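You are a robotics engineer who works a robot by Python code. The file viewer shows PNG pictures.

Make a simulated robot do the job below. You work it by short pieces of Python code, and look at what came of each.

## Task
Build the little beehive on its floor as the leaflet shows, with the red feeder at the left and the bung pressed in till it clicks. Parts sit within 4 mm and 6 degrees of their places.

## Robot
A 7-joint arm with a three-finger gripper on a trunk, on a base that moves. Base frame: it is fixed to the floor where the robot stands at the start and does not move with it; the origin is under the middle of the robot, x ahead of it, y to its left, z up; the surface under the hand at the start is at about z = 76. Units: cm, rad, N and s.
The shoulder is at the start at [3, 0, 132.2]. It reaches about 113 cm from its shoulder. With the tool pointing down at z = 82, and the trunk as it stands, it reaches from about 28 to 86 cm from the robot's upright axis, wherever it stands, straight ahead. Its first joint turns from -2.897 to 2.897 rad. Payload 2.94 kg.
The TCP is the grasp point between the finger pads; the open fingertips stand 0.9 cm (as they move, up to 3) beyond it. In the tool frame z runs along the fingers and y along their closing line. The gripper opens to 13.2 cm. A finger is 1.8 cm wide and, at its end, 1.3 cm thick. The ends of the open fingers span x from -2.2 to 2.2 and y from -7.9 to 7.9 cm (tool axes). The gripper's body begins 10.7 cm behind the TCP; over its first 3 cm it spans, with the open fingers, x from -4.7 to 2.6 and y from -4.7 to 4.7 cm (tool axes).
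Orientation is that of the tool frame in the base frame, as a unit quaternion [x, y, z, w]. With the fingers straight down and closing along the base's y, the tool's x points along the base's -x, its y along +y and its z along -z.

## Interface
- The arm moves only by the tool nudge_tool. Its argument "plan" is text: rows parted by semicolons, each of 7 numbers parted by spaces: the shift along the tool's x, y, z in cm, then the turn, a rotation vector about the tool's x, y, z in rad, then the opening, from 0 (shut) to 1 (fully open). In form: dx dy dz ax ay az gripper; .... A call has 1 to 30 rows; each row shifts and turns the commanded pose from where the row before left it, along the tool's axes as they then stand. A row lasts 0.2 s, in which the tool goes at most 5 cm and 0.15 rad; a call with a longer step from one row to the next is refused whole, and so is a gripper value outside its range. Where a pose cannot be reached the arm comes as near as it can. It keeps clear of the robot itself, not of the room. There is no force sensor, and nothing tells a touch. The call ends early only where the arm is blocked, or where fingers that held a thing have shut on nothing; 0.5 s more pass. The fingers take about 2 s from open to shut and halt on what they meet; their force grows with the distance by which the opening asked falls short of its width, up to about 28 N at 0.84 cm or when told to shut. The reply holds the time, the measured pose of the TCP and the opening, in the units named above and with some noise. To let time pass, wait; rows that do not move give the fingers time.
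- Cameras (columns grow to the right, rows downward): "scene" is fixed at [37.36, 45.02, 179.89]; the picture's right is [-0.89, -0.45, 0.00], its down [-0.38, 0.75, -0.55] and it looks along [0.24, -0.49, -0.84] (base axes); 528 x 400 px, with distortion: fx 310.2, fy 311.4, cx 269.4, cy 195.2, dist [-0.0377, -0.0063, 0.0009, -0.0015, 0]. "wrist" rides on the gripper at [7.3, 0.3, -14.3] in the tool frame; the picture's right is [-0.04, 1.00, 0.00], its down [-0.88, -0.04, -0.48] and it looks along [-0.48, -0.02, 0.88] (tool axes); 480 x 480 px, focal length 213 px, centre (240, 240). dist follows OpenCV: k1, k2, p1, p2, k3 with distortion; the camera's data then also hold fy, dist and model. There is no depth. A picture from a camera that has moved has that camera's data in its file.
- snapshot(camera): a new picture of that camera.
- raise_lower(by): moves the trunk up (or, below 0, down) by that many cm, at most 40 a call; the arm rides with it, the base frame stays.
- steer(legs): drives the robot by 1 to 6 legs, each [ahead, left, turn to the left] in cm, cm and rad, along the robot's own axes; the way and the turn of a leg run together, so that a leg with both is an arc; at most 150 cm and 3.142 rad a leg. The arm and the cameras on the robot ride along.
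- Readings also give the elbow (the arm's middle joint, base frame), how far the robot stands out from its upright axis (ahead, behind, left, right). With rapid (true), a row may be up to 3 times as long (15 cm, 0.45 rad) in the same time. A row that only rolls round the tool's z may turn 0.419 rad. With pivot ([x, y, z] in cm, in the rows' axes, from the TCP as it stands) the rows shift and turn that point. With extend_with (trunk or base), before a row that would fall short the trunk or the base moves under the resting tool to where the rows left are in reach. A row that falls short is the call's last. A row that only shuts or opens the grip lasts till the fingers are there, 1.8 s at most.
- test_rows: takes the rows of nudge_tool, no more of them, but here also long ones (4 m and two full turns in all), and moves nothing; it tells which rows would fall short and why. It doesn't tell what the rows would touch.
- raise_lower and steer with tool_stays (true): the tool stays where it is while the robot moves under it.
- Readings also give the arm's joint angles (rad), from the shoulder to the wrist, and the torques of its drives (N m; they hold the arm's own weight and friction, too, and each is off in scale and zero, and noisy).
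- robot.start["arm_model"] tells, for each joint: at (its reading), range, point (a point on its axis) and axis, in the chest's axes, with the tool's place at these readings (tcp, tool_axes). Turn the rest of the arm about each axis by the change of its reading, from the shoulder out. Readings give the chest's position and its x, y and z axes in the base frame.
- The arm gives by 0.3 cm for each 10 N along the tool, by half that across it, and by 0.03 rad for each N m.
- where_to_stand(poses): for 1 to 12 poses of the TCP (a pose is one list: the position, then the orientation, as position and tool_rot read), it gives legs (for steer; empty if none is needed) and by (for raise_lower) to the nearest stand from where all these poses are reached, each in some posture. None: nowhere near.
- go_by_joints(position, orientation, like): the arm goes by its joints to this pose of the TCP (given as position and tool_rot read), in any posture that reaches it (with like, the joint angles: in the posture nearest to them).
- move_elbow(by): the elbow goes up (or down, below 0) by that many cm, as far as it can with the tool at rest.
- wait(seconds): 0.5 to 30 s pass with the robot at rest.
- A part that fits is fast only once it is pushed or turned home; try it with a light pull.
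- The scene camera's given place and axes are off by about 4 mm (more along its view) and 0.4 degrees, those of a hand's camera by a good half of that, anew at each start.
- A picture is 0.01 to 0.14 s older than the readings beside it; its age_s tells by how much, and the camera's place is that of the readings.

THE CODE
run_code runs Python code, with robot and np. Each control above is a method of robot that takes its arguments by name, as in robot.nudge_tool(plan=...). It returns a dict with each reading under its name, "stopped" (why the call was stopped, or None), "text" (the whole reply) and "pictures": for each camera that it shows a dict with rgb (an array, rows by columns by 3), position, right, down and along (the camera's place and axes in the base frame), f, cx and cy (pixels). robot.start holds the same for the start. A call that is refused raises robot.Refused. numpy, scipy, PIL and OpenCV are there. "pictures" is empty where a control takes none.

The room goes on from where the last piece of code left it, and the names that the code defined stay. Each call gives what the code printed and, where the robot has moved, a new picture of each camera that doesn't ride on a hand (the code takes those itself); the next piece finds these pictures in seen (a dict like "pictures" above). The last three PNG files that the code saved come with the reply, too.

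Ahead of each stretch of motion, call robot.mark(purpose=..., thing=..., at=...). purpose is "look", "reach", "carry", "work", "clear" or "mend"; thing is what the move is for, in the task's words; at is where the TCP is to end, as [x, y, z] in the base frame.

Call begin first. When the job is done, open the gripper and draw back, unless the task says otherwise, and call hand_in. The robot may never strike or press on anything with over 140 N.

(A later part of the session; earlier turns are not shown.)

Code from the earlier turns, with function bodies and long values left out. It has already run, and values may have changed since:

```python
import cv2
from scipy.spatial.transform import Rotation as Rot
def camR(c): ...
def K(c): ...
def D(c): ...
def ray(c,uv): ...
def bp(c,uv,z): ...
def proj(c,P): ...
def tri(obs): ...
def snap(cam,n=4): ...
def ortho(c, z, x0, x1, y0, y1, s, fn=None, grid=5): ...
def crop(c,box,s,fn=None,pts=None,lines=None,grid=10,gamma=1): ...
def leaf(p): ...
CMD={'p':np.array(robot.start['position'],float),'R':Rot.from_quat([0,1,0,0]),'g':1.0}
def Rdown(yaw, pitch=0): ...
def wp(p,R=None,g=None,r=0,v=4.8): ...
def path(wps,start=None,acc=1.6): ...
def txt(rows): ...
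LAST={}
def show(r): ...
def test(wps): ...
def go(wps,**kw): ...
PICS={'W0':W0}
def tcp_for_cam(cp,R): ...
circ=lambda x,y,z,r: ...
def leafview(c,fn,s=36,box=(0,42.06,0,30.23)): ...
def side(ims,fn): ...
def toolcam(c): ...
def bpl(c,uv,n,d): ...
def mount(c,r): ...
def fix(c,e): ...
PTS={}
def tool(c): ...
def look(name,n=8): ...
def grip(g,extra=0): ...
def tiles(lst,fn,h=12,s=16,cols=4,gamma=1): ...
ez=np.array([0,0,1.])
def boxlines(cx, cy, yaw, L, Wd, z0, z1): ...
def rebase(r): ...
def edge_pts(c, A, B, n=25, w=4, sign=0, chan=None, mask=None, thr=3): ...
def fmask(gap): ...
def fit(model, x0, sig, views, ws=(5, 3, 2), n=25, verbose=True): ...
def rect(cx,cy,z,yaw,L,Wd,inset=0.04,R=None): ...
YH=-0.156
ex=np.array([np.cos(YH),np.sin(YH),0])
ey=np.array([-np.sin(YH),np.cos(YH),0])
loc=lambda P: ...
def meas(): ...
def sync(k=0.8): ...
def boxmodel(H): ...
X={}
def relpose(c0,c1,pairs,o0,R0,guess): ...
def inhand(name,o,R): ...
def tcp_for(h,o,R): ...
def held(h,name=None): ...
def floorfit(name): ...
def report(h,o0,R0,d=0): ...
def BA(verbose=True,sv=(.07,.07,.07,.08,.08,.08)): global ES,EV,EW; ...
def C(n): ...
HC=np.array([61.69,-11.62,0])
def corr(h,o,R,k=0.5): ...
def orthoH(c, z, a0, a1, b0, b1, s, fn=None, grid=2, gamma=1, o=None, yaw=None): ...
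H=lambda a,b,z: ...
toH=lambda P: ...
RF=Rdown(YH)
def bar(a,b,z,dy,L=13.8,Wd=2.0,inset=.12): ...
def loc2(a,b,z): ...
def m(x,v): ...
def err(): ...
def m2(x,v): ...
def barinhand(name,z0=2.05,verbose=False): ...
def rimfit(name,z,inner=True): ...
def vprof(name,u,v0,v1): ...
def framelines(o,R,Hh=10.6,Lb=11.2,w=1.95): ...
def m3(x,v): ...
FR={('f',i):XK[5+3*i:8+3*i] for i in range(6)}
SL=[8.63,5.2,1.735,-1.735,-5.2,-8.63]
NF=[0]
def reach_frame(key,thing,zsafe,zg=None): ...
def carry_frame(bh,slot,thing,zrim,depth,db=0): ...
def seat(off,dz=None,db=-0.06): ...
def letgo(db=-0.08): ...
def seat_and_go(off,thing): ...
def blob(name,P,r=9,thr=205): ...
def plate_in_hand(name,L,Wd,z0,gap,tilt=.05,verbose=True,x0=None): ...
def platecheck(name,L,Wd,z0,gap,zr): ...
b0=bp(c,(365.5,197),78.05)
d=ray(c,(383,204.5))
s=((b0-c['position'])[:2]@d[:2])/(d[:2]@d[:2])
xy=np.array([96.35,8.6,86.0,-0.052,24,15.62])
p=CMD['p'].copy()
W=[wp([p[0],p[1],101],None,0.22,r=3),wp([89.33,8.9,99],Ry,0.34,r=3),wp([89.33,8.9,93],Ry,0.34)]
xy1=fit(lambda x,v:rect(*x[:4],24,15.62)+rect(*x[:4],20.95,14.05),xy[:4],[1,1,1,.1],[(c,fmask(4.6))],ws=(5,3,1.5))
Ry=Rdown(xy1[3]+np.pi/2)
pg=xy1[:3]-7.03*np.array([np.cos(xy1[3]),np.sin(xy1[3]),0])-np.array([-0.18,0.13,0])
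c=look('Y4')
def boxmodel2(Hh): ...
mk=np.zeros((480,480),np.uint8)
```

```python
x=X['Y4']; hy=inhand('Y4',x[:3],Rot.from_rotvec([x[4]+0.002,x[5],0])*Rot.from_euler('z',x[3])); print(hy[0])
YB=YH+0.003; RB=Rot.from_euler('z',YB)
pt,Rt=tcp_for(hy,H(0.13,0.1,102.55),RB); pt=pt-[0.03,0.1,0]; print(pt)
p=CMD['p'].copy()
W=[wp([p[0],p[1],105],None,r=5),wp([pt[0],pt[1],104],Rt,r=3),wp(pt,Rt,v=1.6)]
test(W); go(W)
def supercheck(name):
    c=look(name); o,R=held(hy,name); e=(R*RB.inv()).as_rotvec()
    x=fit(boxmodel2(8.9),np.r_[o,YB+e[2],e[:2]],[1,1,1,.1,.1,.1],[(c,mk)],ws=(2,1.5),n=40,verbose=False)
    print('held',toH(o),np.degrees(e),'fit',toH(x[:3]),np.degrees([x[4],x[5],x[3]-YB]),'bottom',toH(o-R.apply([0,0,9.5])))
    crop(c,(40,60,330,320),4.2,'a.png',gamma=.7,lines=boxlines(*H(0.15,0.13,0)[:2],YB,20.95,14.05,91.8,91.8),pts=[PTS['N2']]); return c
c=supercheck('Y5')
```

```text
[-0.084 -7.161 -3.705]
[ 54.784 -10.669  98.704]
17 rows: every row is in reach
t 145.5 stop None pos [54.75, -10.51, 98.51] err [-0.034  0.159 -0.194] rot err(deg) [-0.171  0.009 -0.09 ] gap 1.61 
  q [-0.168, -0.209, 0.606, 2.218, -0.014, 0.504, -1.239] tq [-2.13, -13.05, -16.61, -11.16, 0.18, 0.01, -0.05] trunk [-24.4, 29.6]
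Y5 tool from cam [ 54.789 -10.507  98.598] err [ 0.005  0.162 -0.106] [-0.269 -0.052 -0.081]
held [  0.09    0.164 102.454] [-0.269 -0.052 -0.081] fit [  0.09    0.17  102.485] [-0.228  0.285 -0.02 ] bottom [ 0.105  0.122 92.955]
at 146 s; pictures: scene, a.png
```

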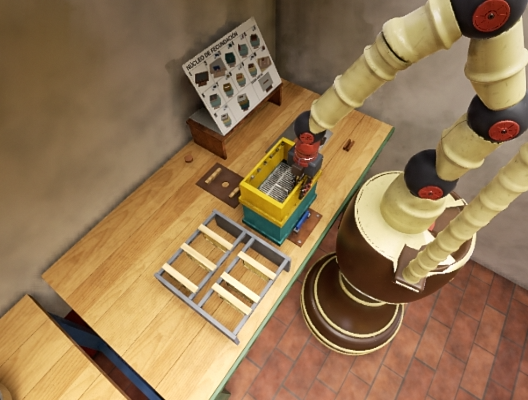

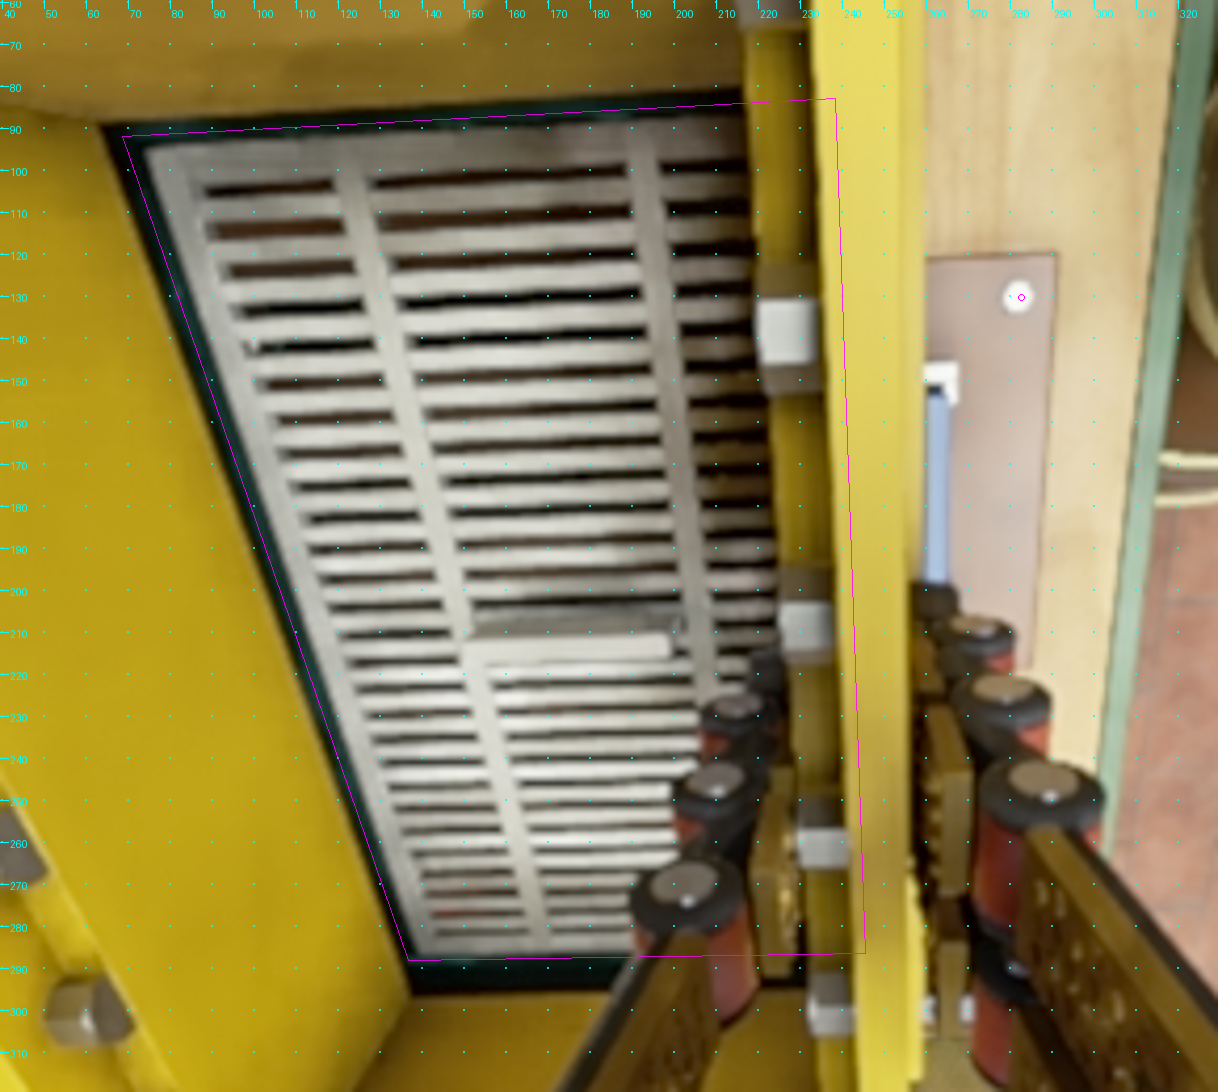

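```python
q=[toH(bp(c,uv,91.52)) for uv in[(73.8,94.5),(140,287.5)]]; print(q)
gc=np.array([(q[0][0]+q[1][0])/2-6.92+0.09,(q[0][1]+q[1][1])/2]); print('green centre by this view',gc)
d=0.6*(gc-np.array([0.08,0.125])); assert np.abs(d).max()<0.15
p=CMD['p']+d[0]*ex+d[1]*ey; R=Rot.from_rotvec(np.radians([0.15,-0.1,0.03]))*CMD['R']
go([wp(p-0.3*ez,R,v=.6),wp(p-1.75*ez,R,v=.6)]); c=supercheck('Y6')
```

```text
[array([  7.043, -10.188,  91.52 ]), array([ 6.881, 10.745, 91.52 ])]
green centre by this view [0.132 0.279]
t 146.7 stop None pos [54.66, -10.32, 96.83] err [-0.169  0.263 -0.124] rot err(deg) [-0.159  0.097 -0.118] gap 1.61 
  q [-0.169, -0.183, 0.634, 2.211, -0.014, 0.457, -1.237] tq [-1.51, -14.4, -16.85, -10.41, 0.11, -0.01, 0.04] trunk [-24.4, 29.6]
Y6 tool from cam [ 54.626 -10.373  96.824] err [-0.203  0.21  -0.13 ] [-0.384 -0.033 -0.246]
held [ -0.097   0.253 100.691] [-0.234 -0.134 -0.216] fit [ -0.101   0.195 100.609] [ 0.416 -0.504  0.032] bottom [-0.069  0.218 91.191]
at 147 s; pictures: scene, a.png
```

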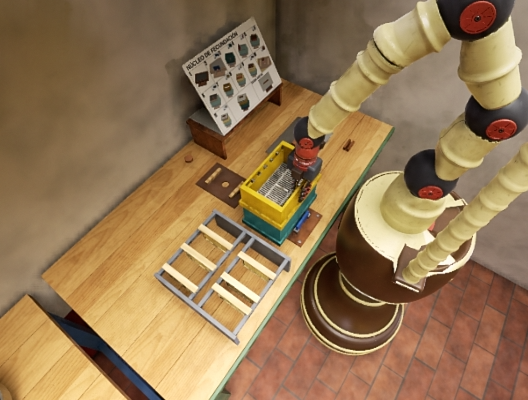

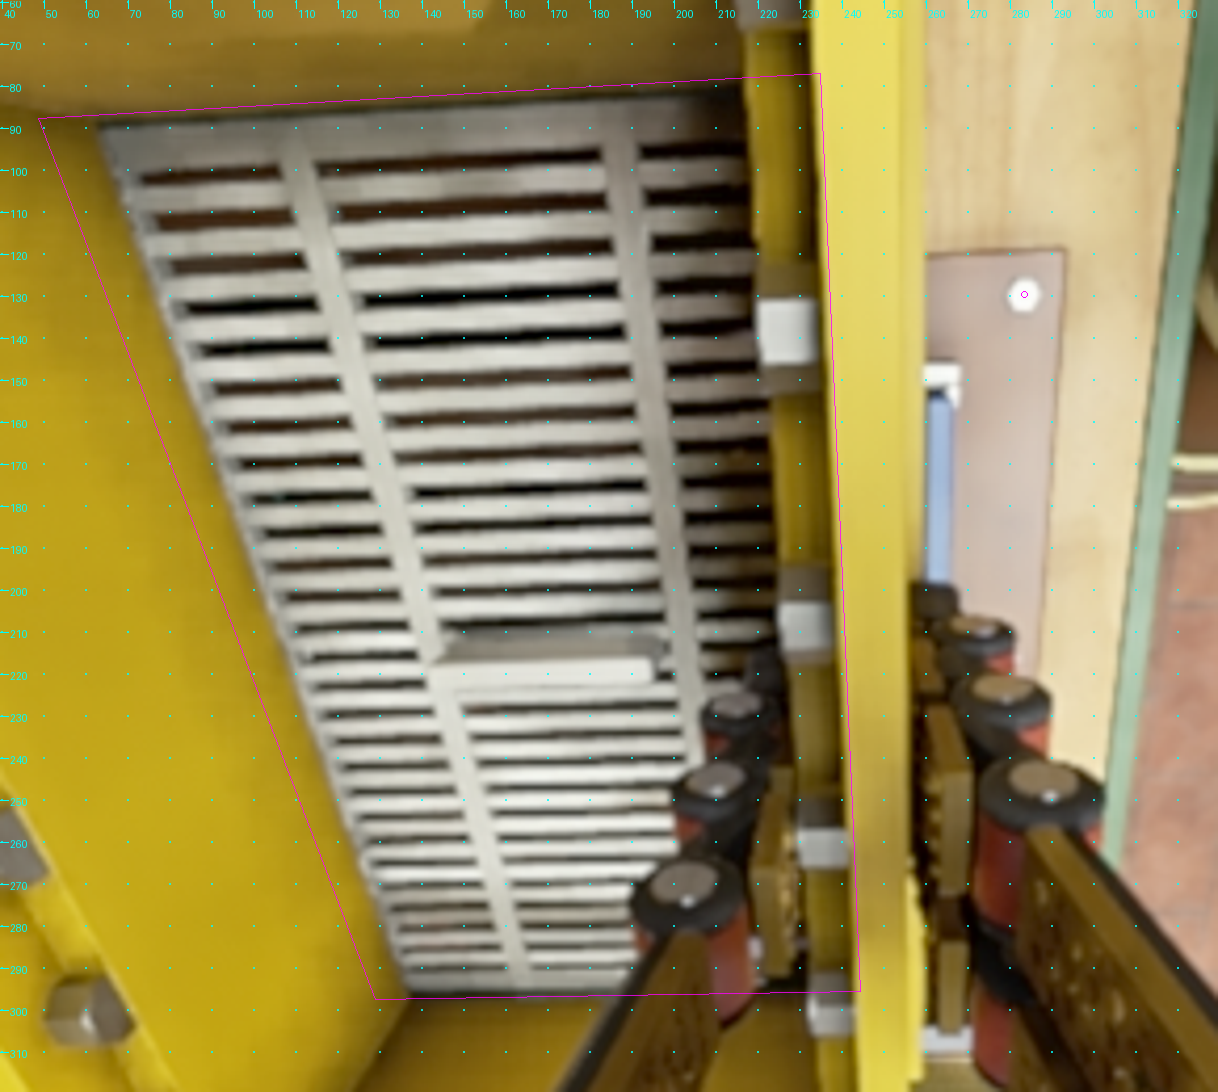

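```python
p=CMD['p']+0.05*ex-0.08*ey
go([wp(p-0.2*ez,None,v=.4)])
robot.mark(purpose='clear',thing='yellow box',at=list(CMD['p']+ez*10))
grip(0.28); c=look('Y7')
x=fit(boxmodel2(8.9),np.r_[H(0,.15,100.6),YB,0,0],[1,1,1,.1,.1,.1],[(c,mk)],ws=(3,1.5),n=40,verbose=False); print(toH(x[:3]),np.degrees([x[4],x[5],x[3]-YB]))
PICS['S7']=snap('scene')
o=H(*FR[('b',1)][:2],87.62)
side([crop(C('S7'),(225,135,335,255),7,gamma=.7,lines=boxlines(*HC[:2],YB,24,15.6,100.6,100.6)),crop(C('Y1'),(300,180,480,320),5,lines=framelines(o,RB,7.0,11.2))],'a.png')
```

```text
t 147.2 stop None pos [54.7, -10.55, 96.91] err [-0.166  0.12   0.156] rot err(deg) [-0.159  0.097 -0.118] gap 1.61 
  q [-0.164, -0.182, 0.634, 2.208, -0.012, 0.457, -1.244] tq [-1.52, -13.55, -15.68, -9.56, -0.17, -0.47, 0.18] trunk [-24.4, 29.6]
t 148.2 stop None pos [54.83, -10.63, 96.7] err [-0.036  0.04  -0.054] rot err(deg) [-0.073  0.172 -0.117] gap 3.68 
  q [-0.164, -0.176, 0.637, 2.206, -0.014, 0.454, -1.243] tq [-2.14, -12.81, -15.42, -8.91, 0.23, 0.33, 0.03] trunk [-24.4, 29.6]
Y7 tool from cam [ 54.88  -10.52   96.768] err [0.014 0.149 0.014] [-0.31   0.166 -0.119]
[  0.155   0.03  100.584] [ 1.35  -0.454  0.017]
at 148 s; pictures: scene, a.png
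```

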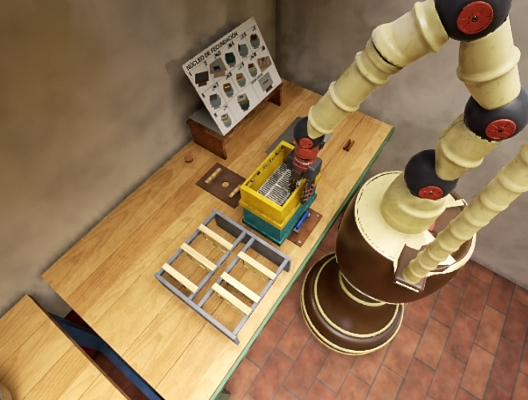

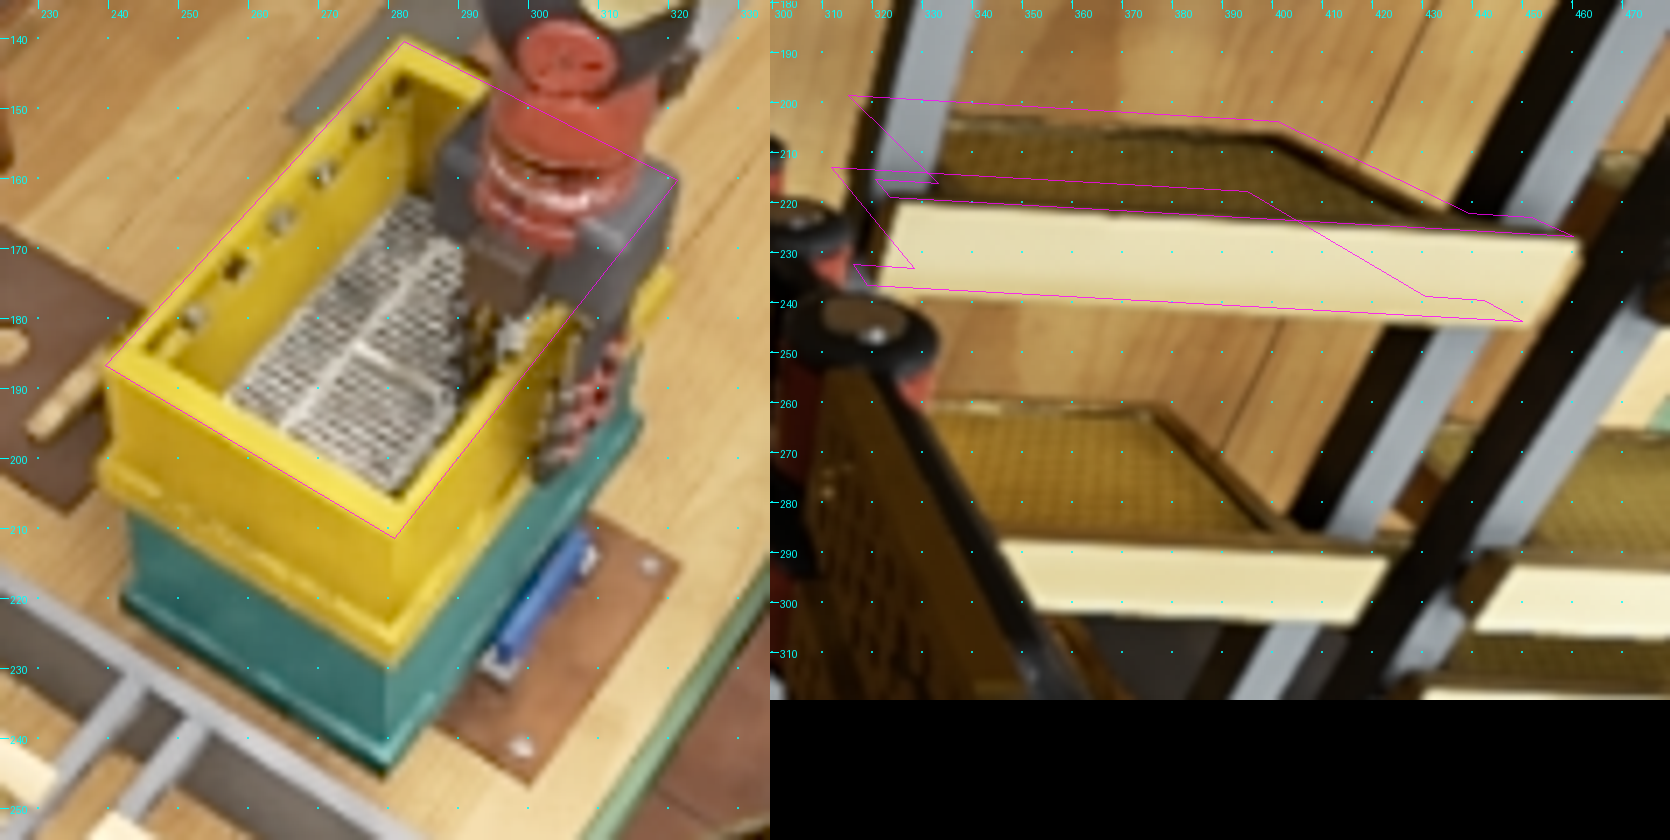

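```python
BIAS=np.array([0.0,0.1,0.0]); BC=np.array([0.08,0.1]); ZG=89.8; ZR=100.65
def carry_frame(bh,slot,thing,zrim,depth,db=0):
    grip(0.105); assert 1.7<LAST['finger_gap']<2.3
    p=CMD['p'].copy(); tgt=H(BC[0]+bh[0]-0.003*SL[slot],BC[1]+SL[slot]+db,0)-BIAS; zin=zrim+depth+2.1; R=Rdown(YB)
    robot.mark(purpose='carry',thing=thing,at=list(tgt+ez*(zrim+1.4)))
    go([wp(p+ez*1.5,None,v=2),wp([p[0],p[1],zin+4.5],None,r=11),wp(tgt+ez*(zin+4.5),R,r=3),wp(tgt+ez*(zin+.5),None,v=1.8),wp(tgt+ez*(zrim+3.6),None,v=2.4)])
    n='Q%d'%NF[0]; c=look(n); xh=rimfit(n,zrim); pt_,Rt_=tool(PICS[n])
    off=toH(pt_+Rt_.apply([bh[0],0,bh[2]]))-toH(xh[:3])-[-(xh[3]-YH)*SL[slot],SL[slot],0]; print('bar off slot',off)
    return off,crop(c,(170,110,310,320),5,gamma=.7)
a,b,y=FR[('f',1)]; pg=H(a,b,ZG)-BIAS; p=CMD['p'].copy(); NF[0]+=1
robot.mark(purpose='reach',thing='light frame',at=list(pg))
W=[wp([p[0],p[1],104.8],None,0.28),wp([p[0]+.2,p[1]+1,107.5],Rdown(YH+1.42),0.27,r=2.3),wp([pg[0],pg[1],107],Rdown(YH+0.25),0.235,r=7),wp(pg+ez*5,RF,0.235),wp(pg,RF,0.235,v=1.8)]
test(W); go(W)
n='P%d'%NF[0]; c=look(n); bh=barinhand(n); crop(c,(0,0,480,400),2.5,'w.png',grid=20)
```

```text
19 rows: every row is in reach
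t 152.4 stop None pos [57.77, 15.12, 89.69] err [ 0.077  0.236 -0.11 ] rot err(deg) [-0.246 -0.211 -0.009] gap 3.07 
  q [-0.716, 0.22, 0.628, 1.827, -0.01, 0.463, 0.883] tq [-1.59, -23.42, -17.97, -8.32, 0.45, 0.18, -0.08] trunk [-24.4, 29.6]
P6 tool from cam [57.848 15.009 89.66 ] err [ 0.154  0.125 -0.14 ] [-0.207 -0.038 -0.097]
bar in hand [ 0.045  0.024  2.099 -0.004 -0.     1.962]
at 152 s; pictures: scene, w.png
```

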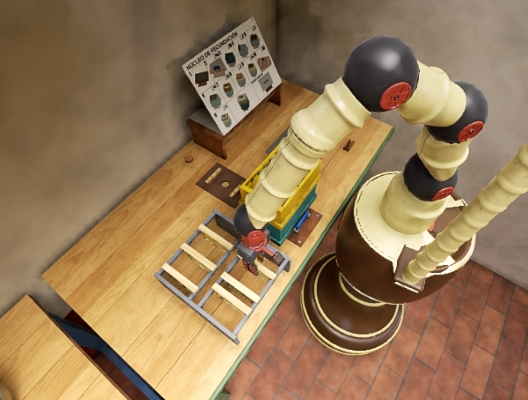

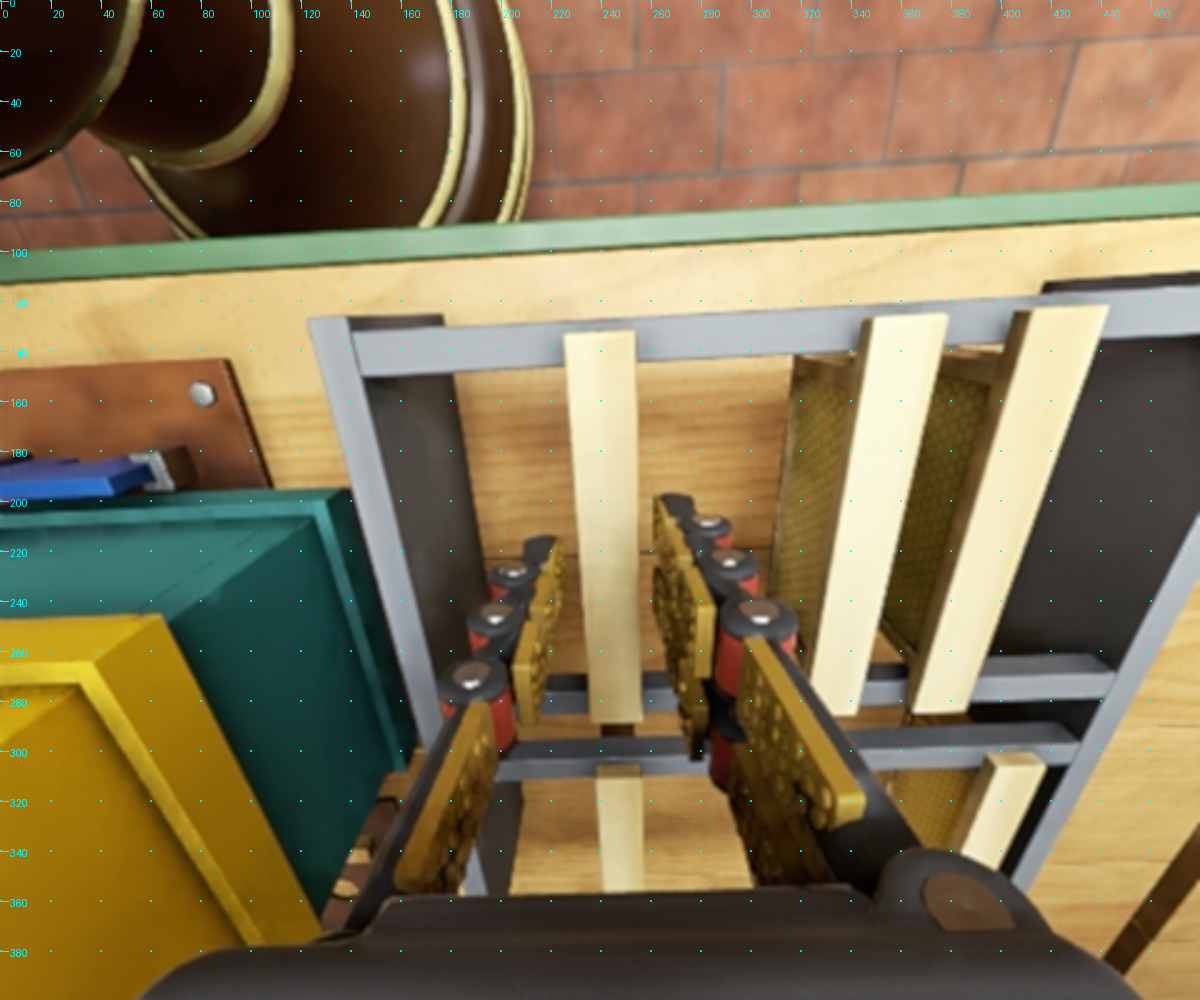

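```python
BIAS=np.array([0.05,0.15,0.0])
off,B=carry_frame(bh,0,'light frame',ZR,7.1,-0.02)
c=C('Q6')
x=fit(lambda x,v:rect(*x[:3],0,24.0,15.62,R=Rot.from_rotvec([x[4],x[5],0])*Rot.from_euler('z',x[3]))+rect(*x[:3],0,20.92,14.05,R=Rot.from_rotvec([x[4],x[5],0])*Rot.from_euler('z',x[3])),[*H(*BC,0)[:2],ZR,YB,0,0],[1,1,1,.1,.1,.1],[(c,fmask(2))],ws=(3,1.5)); print(toH(x[:3]),np.degrees(x[3:]-[YB,0,0]))
crop(c,(0,90,320,320),4.5,'a.png',gamma=.8)
```

```text
t 153.7 stop None pos [57.73, 14.99, 89.72] err [ 0.037  0.106 -0.08 ] rot err(deg) [-0.352 -0.087 -0.009] gap 1.99 
  q [-0.716, 0.22, 0.627, 1.827, -0.01, 0.466, 0.883] tq [-1.23, -22.79, -18.46, -9.18, 0.42, 0.3, -0.02] trunk [-24.4, 29.6]
t 157.3 stop None pos [63.05, -3.06, 104.08] err [-0.041  0.121 -0.17 ] rot err(deg) [-0.466 -0.079 -0.181] gap 1.99 
  q [-0.305, -0.068, 0.51, 1.965, -0.009, 0.731, 0.469] tq [-1.58, -17.55, -17.48, -11.57, 0.43, 0.21, -0.09] trunk [-24.4, 29.6]
Q6 tool from cam [ 63.148  -2.98  104.126] err [ 0.056  0.201 -0.124] [-0.281  0.088 -0.194]
rim [  0.259   0.133 100.77 ] 0.12038855547836483
bar off slot [-0.19  -0.012  1.257]
fit [ 61.975 -11.488 100.734  -0.154  -0.008   0.006] [(0, 0, 9, 0.4), (0, 1, 14, 0.0), (0, 2, 16, 0.5), (0, 3, 22, 0.1), (0, 4, 7, -0.6), (0, 5, 12, -0.3), (0, 6, 22, -0.2), (0, 7, 22, -0.2)]
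[  0.261   0.174 100.734] [-0.064 -0.454  0.335]
at 157 s; pictures: scene, a.png
```

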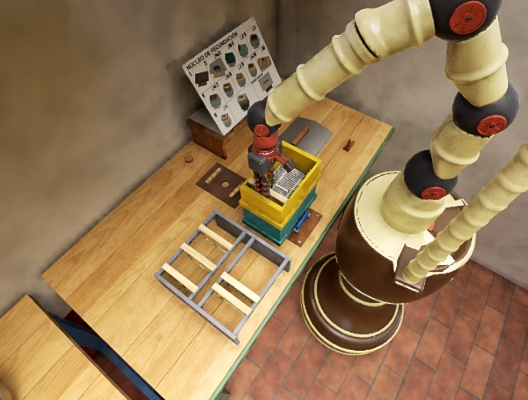

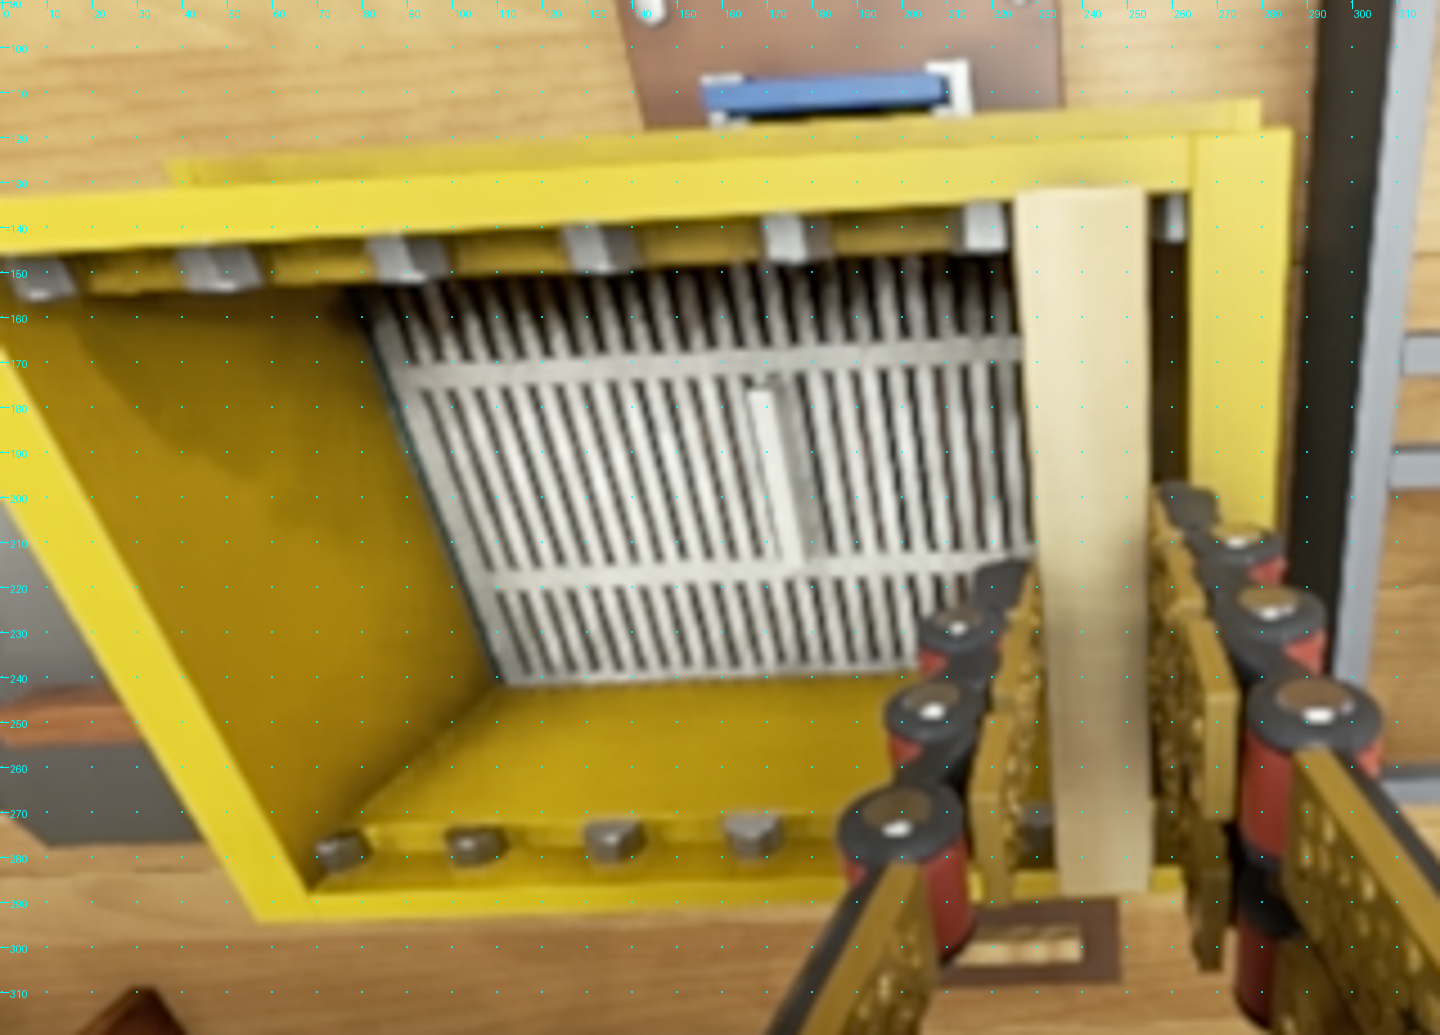

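```python
p=CMD['p']+0.22*ex+0.02*ey
go([wp(p-0.08*ez,None,v=.3),wp(p-0.33*ez,None,v=.3)]); c=look('R6'); rimfit('R6',100.7)
print([toH(bp(c,blob('R6',PTS[k],7),76.95)) for k in('N1','N2')])
crop(c,(190,110,290,170),10,'a.png',gamma=1)
```

```text
t 158.0 stop None pos [63.28, -3.03, 103.87] err [-0.032  0.166 -0.05 ] rot err(deg) [-0.466 -0.079 -0.295] gap 1.99 
  q [-0.304, -0.061, 0.513, 1.96, -0.009, 0.728, 0.468] tq [-2.39, -17.8, -17.71, -11.11, 0.23, 0.2, 0.03] trunk [-24.4, 29.6]
R6 tool from cam [ 63.384  -2.977 103.94 ] err [0.073 0.218 0.02 ] [-0.307  0.061 -0.197]
rim [  0.182   0.154 100.85 ] 0.12367449737466432
[array([-12.948,   6.676,  76.95 ]), array([-12.915,  -6.544,  76.95 ])]
at 158 s; pictures: scene, a.png
```

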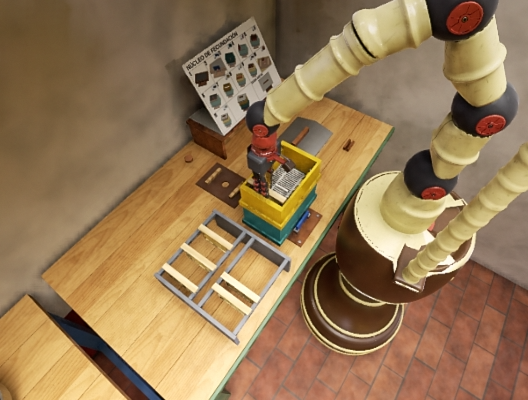

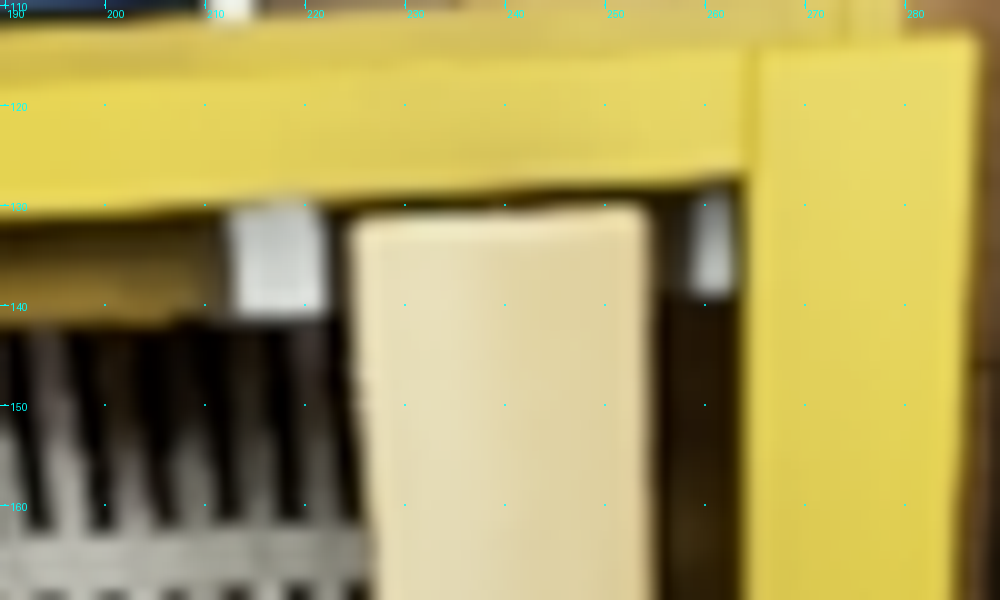

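```python
robot.mark(purpose='clear',thing='light frame',at=list(CMD['p']+ez*4))
grip(0.19); c=look('U6'); crop(c,(170,110,310,320),5,'a.png')
def barfit(name,slot,zr):
    x=rimfit(name,zr); o=toH(x[:3])
    y=fit(lambda q,v:bar(q[0],q[1],q[2],q[3],13.87,1.95,.1),[o[0],o[1]+SL[slot],o[2]-.65,0],[1,1,1,.05],[(C(name),fmask(LAST['finger_gap']))],ws=(2,1.5),n=14,verbose=False)
    print('bar rel slot',y[:3]-o-[0,SL[slot],0],np.degrees(y[3]))
barfit('U6',0,100.75)
```

```text
t 159.3 stop None pos [63.26, -3.02, 103.9] err [-0.052  0.176 -0.02 ] rot err(deg) [-0.457  0.035 -0.181] gap 2.55 
  q [-0.302, -0.059, 0.511, 1.958, -0.007, 0.73, 0.466] tq [-1.29, -16.28, -17.03, -11.18, 0.21, 0.37, -0.1] trunk [-24.4, 29.6]
U6 tool from cam [ 63.357  -2.966 103.976] err [0.045 0.229 0.056] [-0.304  0.091 -0.194]
rim [  0.183   0.136 100.83 ] 0.17072867260829652
bar rel slot [-0.13   0.078 -0.76 ] -0.10791452277553795
at 159 s; pictures: scene, a.png
```

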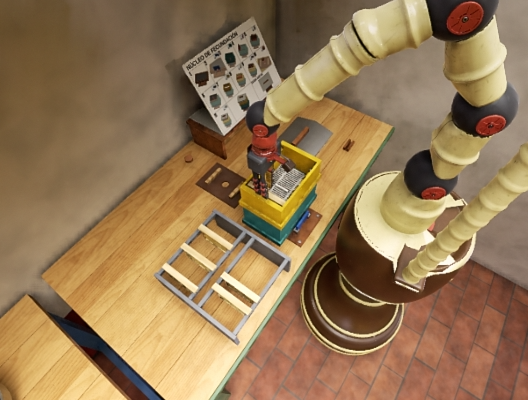

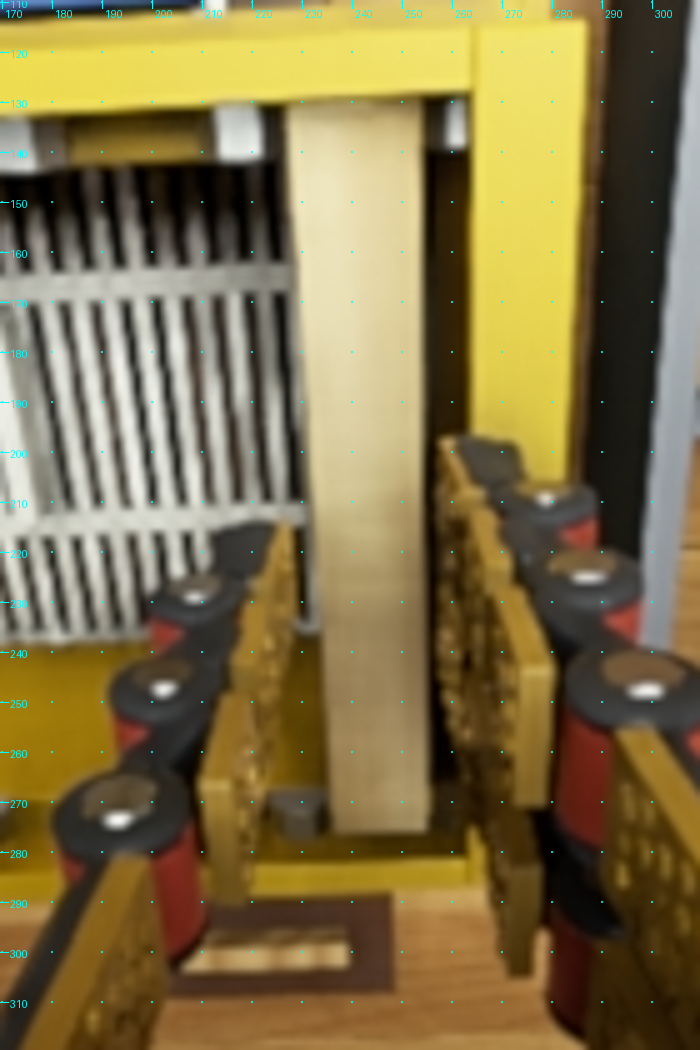

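```python
CMD['R']=Rot.from_rotvec(np.radians([-0.2,0,-0.08]))*CMD['R']
BC=np.array([0.2,0.13]); ZR=100.8
def refine(name,off,slot):
    # the gap between the bar's front end and the rim, straight from the picture
    c=C(name); a=c['rgb'].astype(float)
    def edge(u0,u1,ch,sg):
        pr=a[122:143,u0:u1+1]@np.array(ch); g=sg*np.diff(pr.mean(1)); i=np.argmax(g[1:-1])+1; w=np.clip(g[i-1:i+2],0,None); return 122+i+.5+(w[2]-w[0])/w.sum()
    vb=edge(232,247,[0,0,1],1)
    x=fit(lambda x,v:rect(*x[:4],24.0,15.62)+rect(*x[:4],20.95,14.05),[*H(*BC,0)[:2],ZR,YB],[1,1,1,.1],[(c,fmask(2))],ws=(3,1.5),verbose=False)
    e=proj(c,np.array(rect(*x[:4],20.95,14.05)[3])); e=e[np.argsort(e[:,0])]; vr=np.interp(239.5,e[:,0],e[:,1])
    g=(vb-vr)/16.2; print('bar end',vb,'rim',vr,'gap',g,'vs model',off[0]+0.1)
    o=off.copy(); o[0]=g-0.1; return o
bh,A=reach_frame(('f',3),'light frame',107)
assert abs(bh[1])<0.3 and 1.7<bh[2]<2.35 and abs(bh[0])<0.4
off,B=carry_frame(bh,1,'light frame',ZR,7.1,-0.07); off=refine('Q7',off,1)
side([A,crop(C('Q7'),(170,110,350,320),5)],'a.png')
```

```text
t 163.2 stop None pos [58.87, 23.35, 89.68] err [-0.061  0.141 -0.12 ] rot err(deg) [-0.114  0.009  0.106] gap 3.01 
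  q [-0.819, 0.337, 0.586, 1.658, -0.005, 0.557, 0.981] tq [-1.77, -25.71, -20.06, -9.94, 0.29, 0.27, -0.04] trunk [-24.4, 29.6]
P7 tool from cam [58.944 23.484 89.693] err [ 0.013  0.275 -0.107] [-0.029 -0.017 -0.014]
bar in hand [-0.051 -0.002  2.158 -0.004 -0.     1.975]
t 164.9 stop None pos [58.95, 23.34, 89.8] err [0.019 0.131 0.   ] rot err(deg) [-0.228  0.018 -0.009] gap 1.99 
  q [-0.817, 0.337, 0.585, 1.656, -0.005, 0.562, 0.979] tq [-1.81, -25.93, -20.32, -10.18, 0.42, 0.31, -0.01] trunk [-24.4, 29.6]
t 169.0 stop None pos [62.54, -6.49, 104.18] err [-0.049  0.105 -0.22 ] rot err(deg) [-0.132 -0.22  -0.066] gap 1.99 
  q [-0.229, -0.117, 0.539, 1.986, -0.002, 0.728, 0.386] tq [-1.55, -15.56, -17.52, -11.65, 0.45, 0.32, -0.07] trunk [-24.4, 29.6]
Q7 tool from cam [ 62.594  -6.508 104.381] err [ 0.006  0.087 -0.019] [-0.16  -0.216 -0.178]
rim [  0.223  -0.067 100.886] 0.10858541266727798
bar off slot [-0.054  0.053  1.338]
bar end 132.90552699228792 rim 132.52493872717739 gap 0.02349310278460075 vs model 0.046167659494413975
at 169 s; pictures: scene, a.png
```

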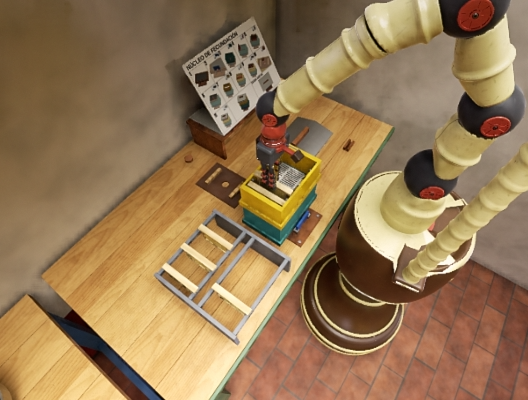

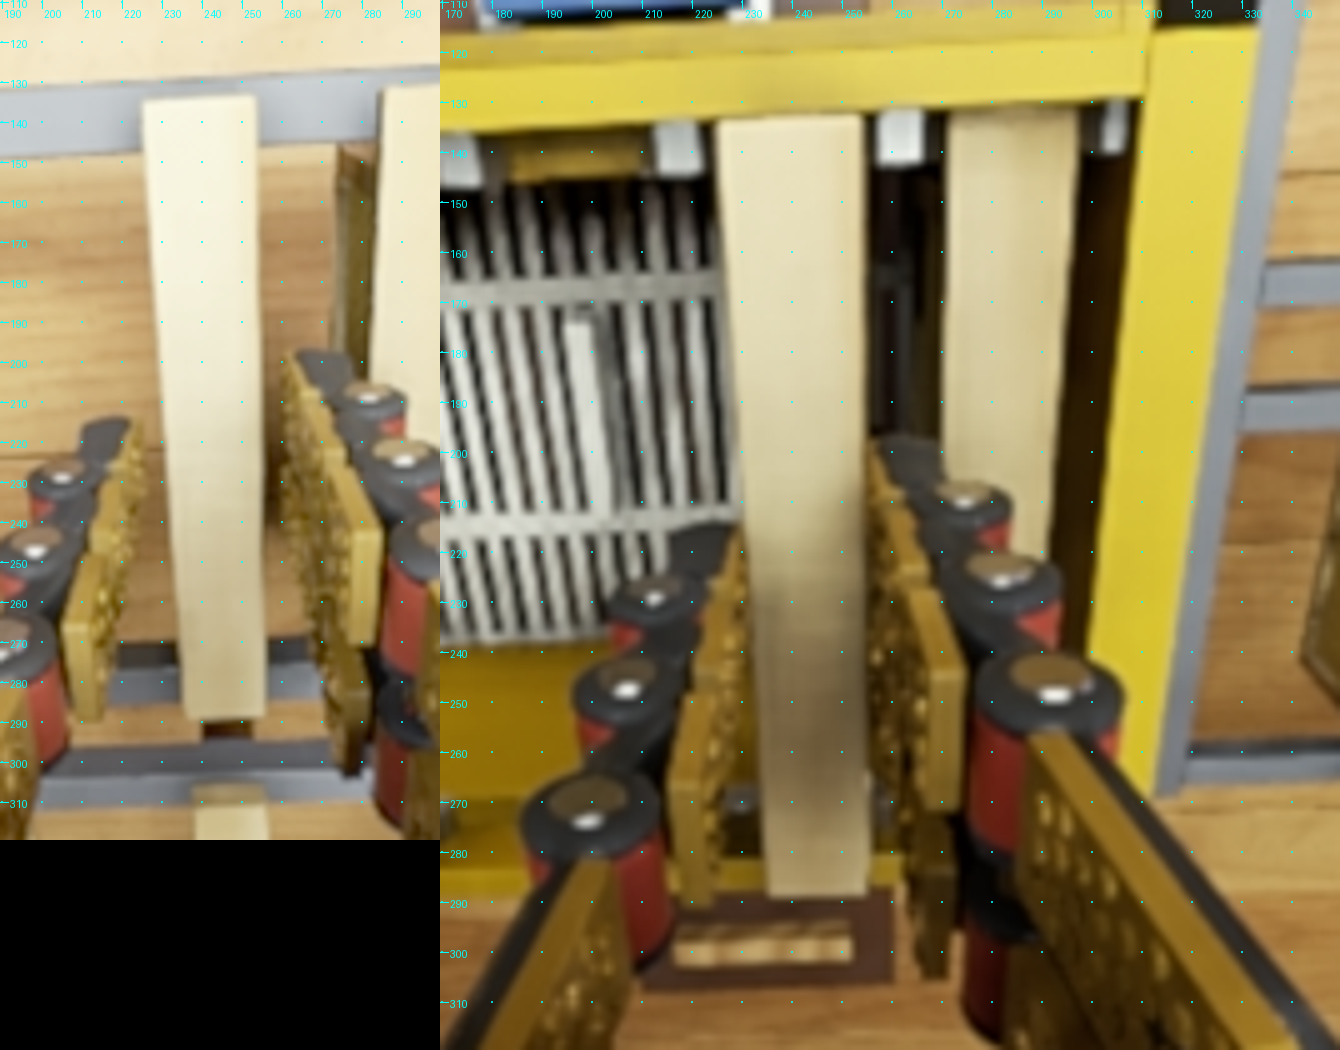

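```python
def seat_and_go(off,thing,db=-0.07):
    assert abs(off[0])<0.3 and abs(off[1])<0.35 and 1.15<off[2]<2.0
    p=CMD['p']-off[0]*ex+(db-off[1])*ey; dz=off[2]+0.66
    go([wp(p-ez*0.15,None,v=.5,r=.05),wp(p-ez*dz,None,v=.8)]); n='R%d'%NF[0]; c=look(n); A=crop(c,(170,110,310,320),4)
    v=vprof(n,245,285,294); v0=vprof('Q%d'%NF[0],245,286,294); print('far end',v0,v,'z err',err()[2]); A.save('b.png')
    assert err()[2]<0.2 and abs(v-v0)<4
    robot.mark(purpose='clear',thing=thing,at=list(CMD['p']+ez*6))
    B=letgo(-0.1); side([A,B],'b.png')
seat_and_go(off-[0.03,0,0],'light frame'); barfit('U7',1,ZR)
```

```text
t 170.2 stop None pos [62.61, -6.51, 102.19] err [-0.065  0.222 -0.212] rot err(deg) [-0.009 -0.114  0.048] gap 1.99 
  q [-0.225, -0.077, 0.532, 2.004, 0.0, 0.675, 0.379] tq [-1.55, -16.56, -17.48, -11.32, 0.19, 0.43, -0.11] trunk [-24.4, 29.6]
R7 tool from cam [ 62.658  -6.455 102.308] err [-0.017  0.277 -0.094] [-0.04  -0.054  0.005]
far end 288.81 288.81 z err -0.15337128696745594
t 171.9 stop None pos [62.68, -6.74, 102.38] err [ 0.02   0.091 -0.022] rot err(deg) [-0.123 -0.106  0.048] gap 2.43 
  q [-0.222, -0.077, 0.534, 2.005, -0.002, 0.675, 0.377] tq [-2.1, -16.74, -16.93, -10.56, 0.26, 0.16, 0.02] trunk [-24.4, 29.6]
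U7 tool from cam [ 62.63   -6.602 102.325] err [-0.029  0.23  -0.077] [-0.117 -0.021  0.026]
rim [  0.222   0.149 100.827] 0.1654091492471825
bar rel slot [-0.094 -0.05  -0.688] -0.038325525818234264
at 172 s; pictures: scene, b.png
```

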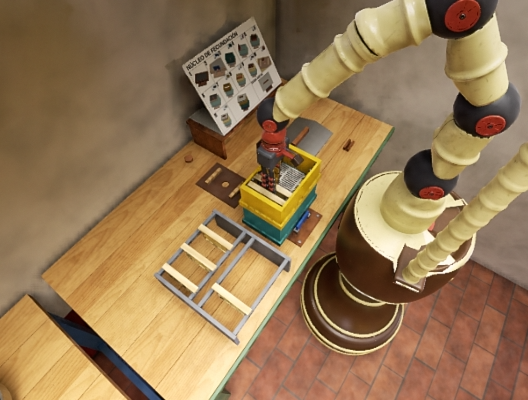

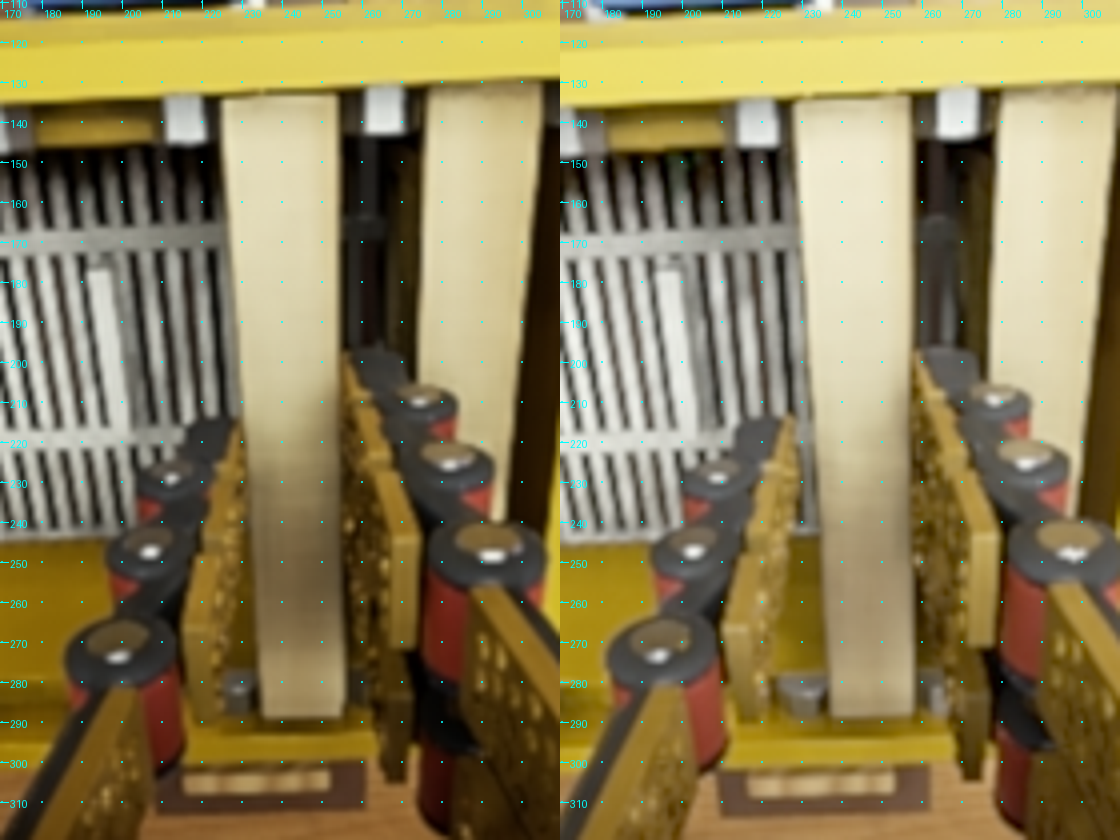

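```python
BIAS=np.array([-0.02,0.17,0.0]); BC=np.array([0.23,0.11])
def fetch(key,slot,db=-0.07):
    bh,A=reach_frame(key,'light frame',107.5)
    assert abs(bh[1])<0.3 and 1.7<bh[2]<2.35 and abs(bh[0])<0.4
    off,B=carry_frame(bh,slot,'light frame',ZR,7.1,db); n='Q%d'%NF[0]; off=refine(n,off,slot)
    side([A,crop(C(n),(170,110,480,320),4)],'a.png'); return off
off=fetch(('f',4),2)
```

```text
t 175.6 stop None pos [59.47, 27.35, 89.63] err [-0.171  0.004 -0.17 ] rot err(deg) [-0.246 -0.211  0.22 ] gap 3.08 
  q [-0.859, 0.407, 0.55, 1.574, -0.009, 0.606, 1.023] tq [-1.63, -28.46, -20.15, -10.11, 0.33, 0.17, -0.07] trunk [-24.4, 29.6]
P8 tool from cam [59.655 27.565 89.599] err [ 0.014  0.218 -0.201] [-0.142 -0.205  0.137]
bar in hand [-0.029  0.11   2.146 -0.     0.     1.988]
t 176.9 stop None pos [59.58, 27.39, 89.69] err [-0.061  0.044 -0.11 ] rot err(deg) [-0.228  0.018  0.106] gap 2.01 
  q [-0.859, 0.41, 0.548, 1.571, -0.003, 0.609, 1.016] tq [-2.0, -28.49, -20.66, -9.97, 0.34, 0.08, -0.07] trunk [-24.4, 29.6]
t 181.3 stop None pos [62.16, -10.04, 104.28] err [-0.02   0.027 -0.12 ] rot err(deg) [-0.123 -0.106 -0.066] gap 2.01 
  q [-0.147, -0.141, 0.543, 2.012, -0.003, 0.724, 0.304] tq [-1.89, -14.94, -16.73, -12.05, 0.43, 0.23, -0.02] trunk [-24.4, 29.6]
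Q8 tool from cam [ 62.107  -9.889 104.367] err [-0.073  0.178 -0.033] [-0.186 -0.022 -0.135]
rim [  0.202   0.042 100.86 ] 0.05465253486248421
bar off slot [-0.027 -0.009  1.361]
bar end 132.85214446952597 rim 131.82172269175223 gap 0.06360628257862588 vs model 0.07306829226967577
at 181 s; pictures: scene, a.png
```

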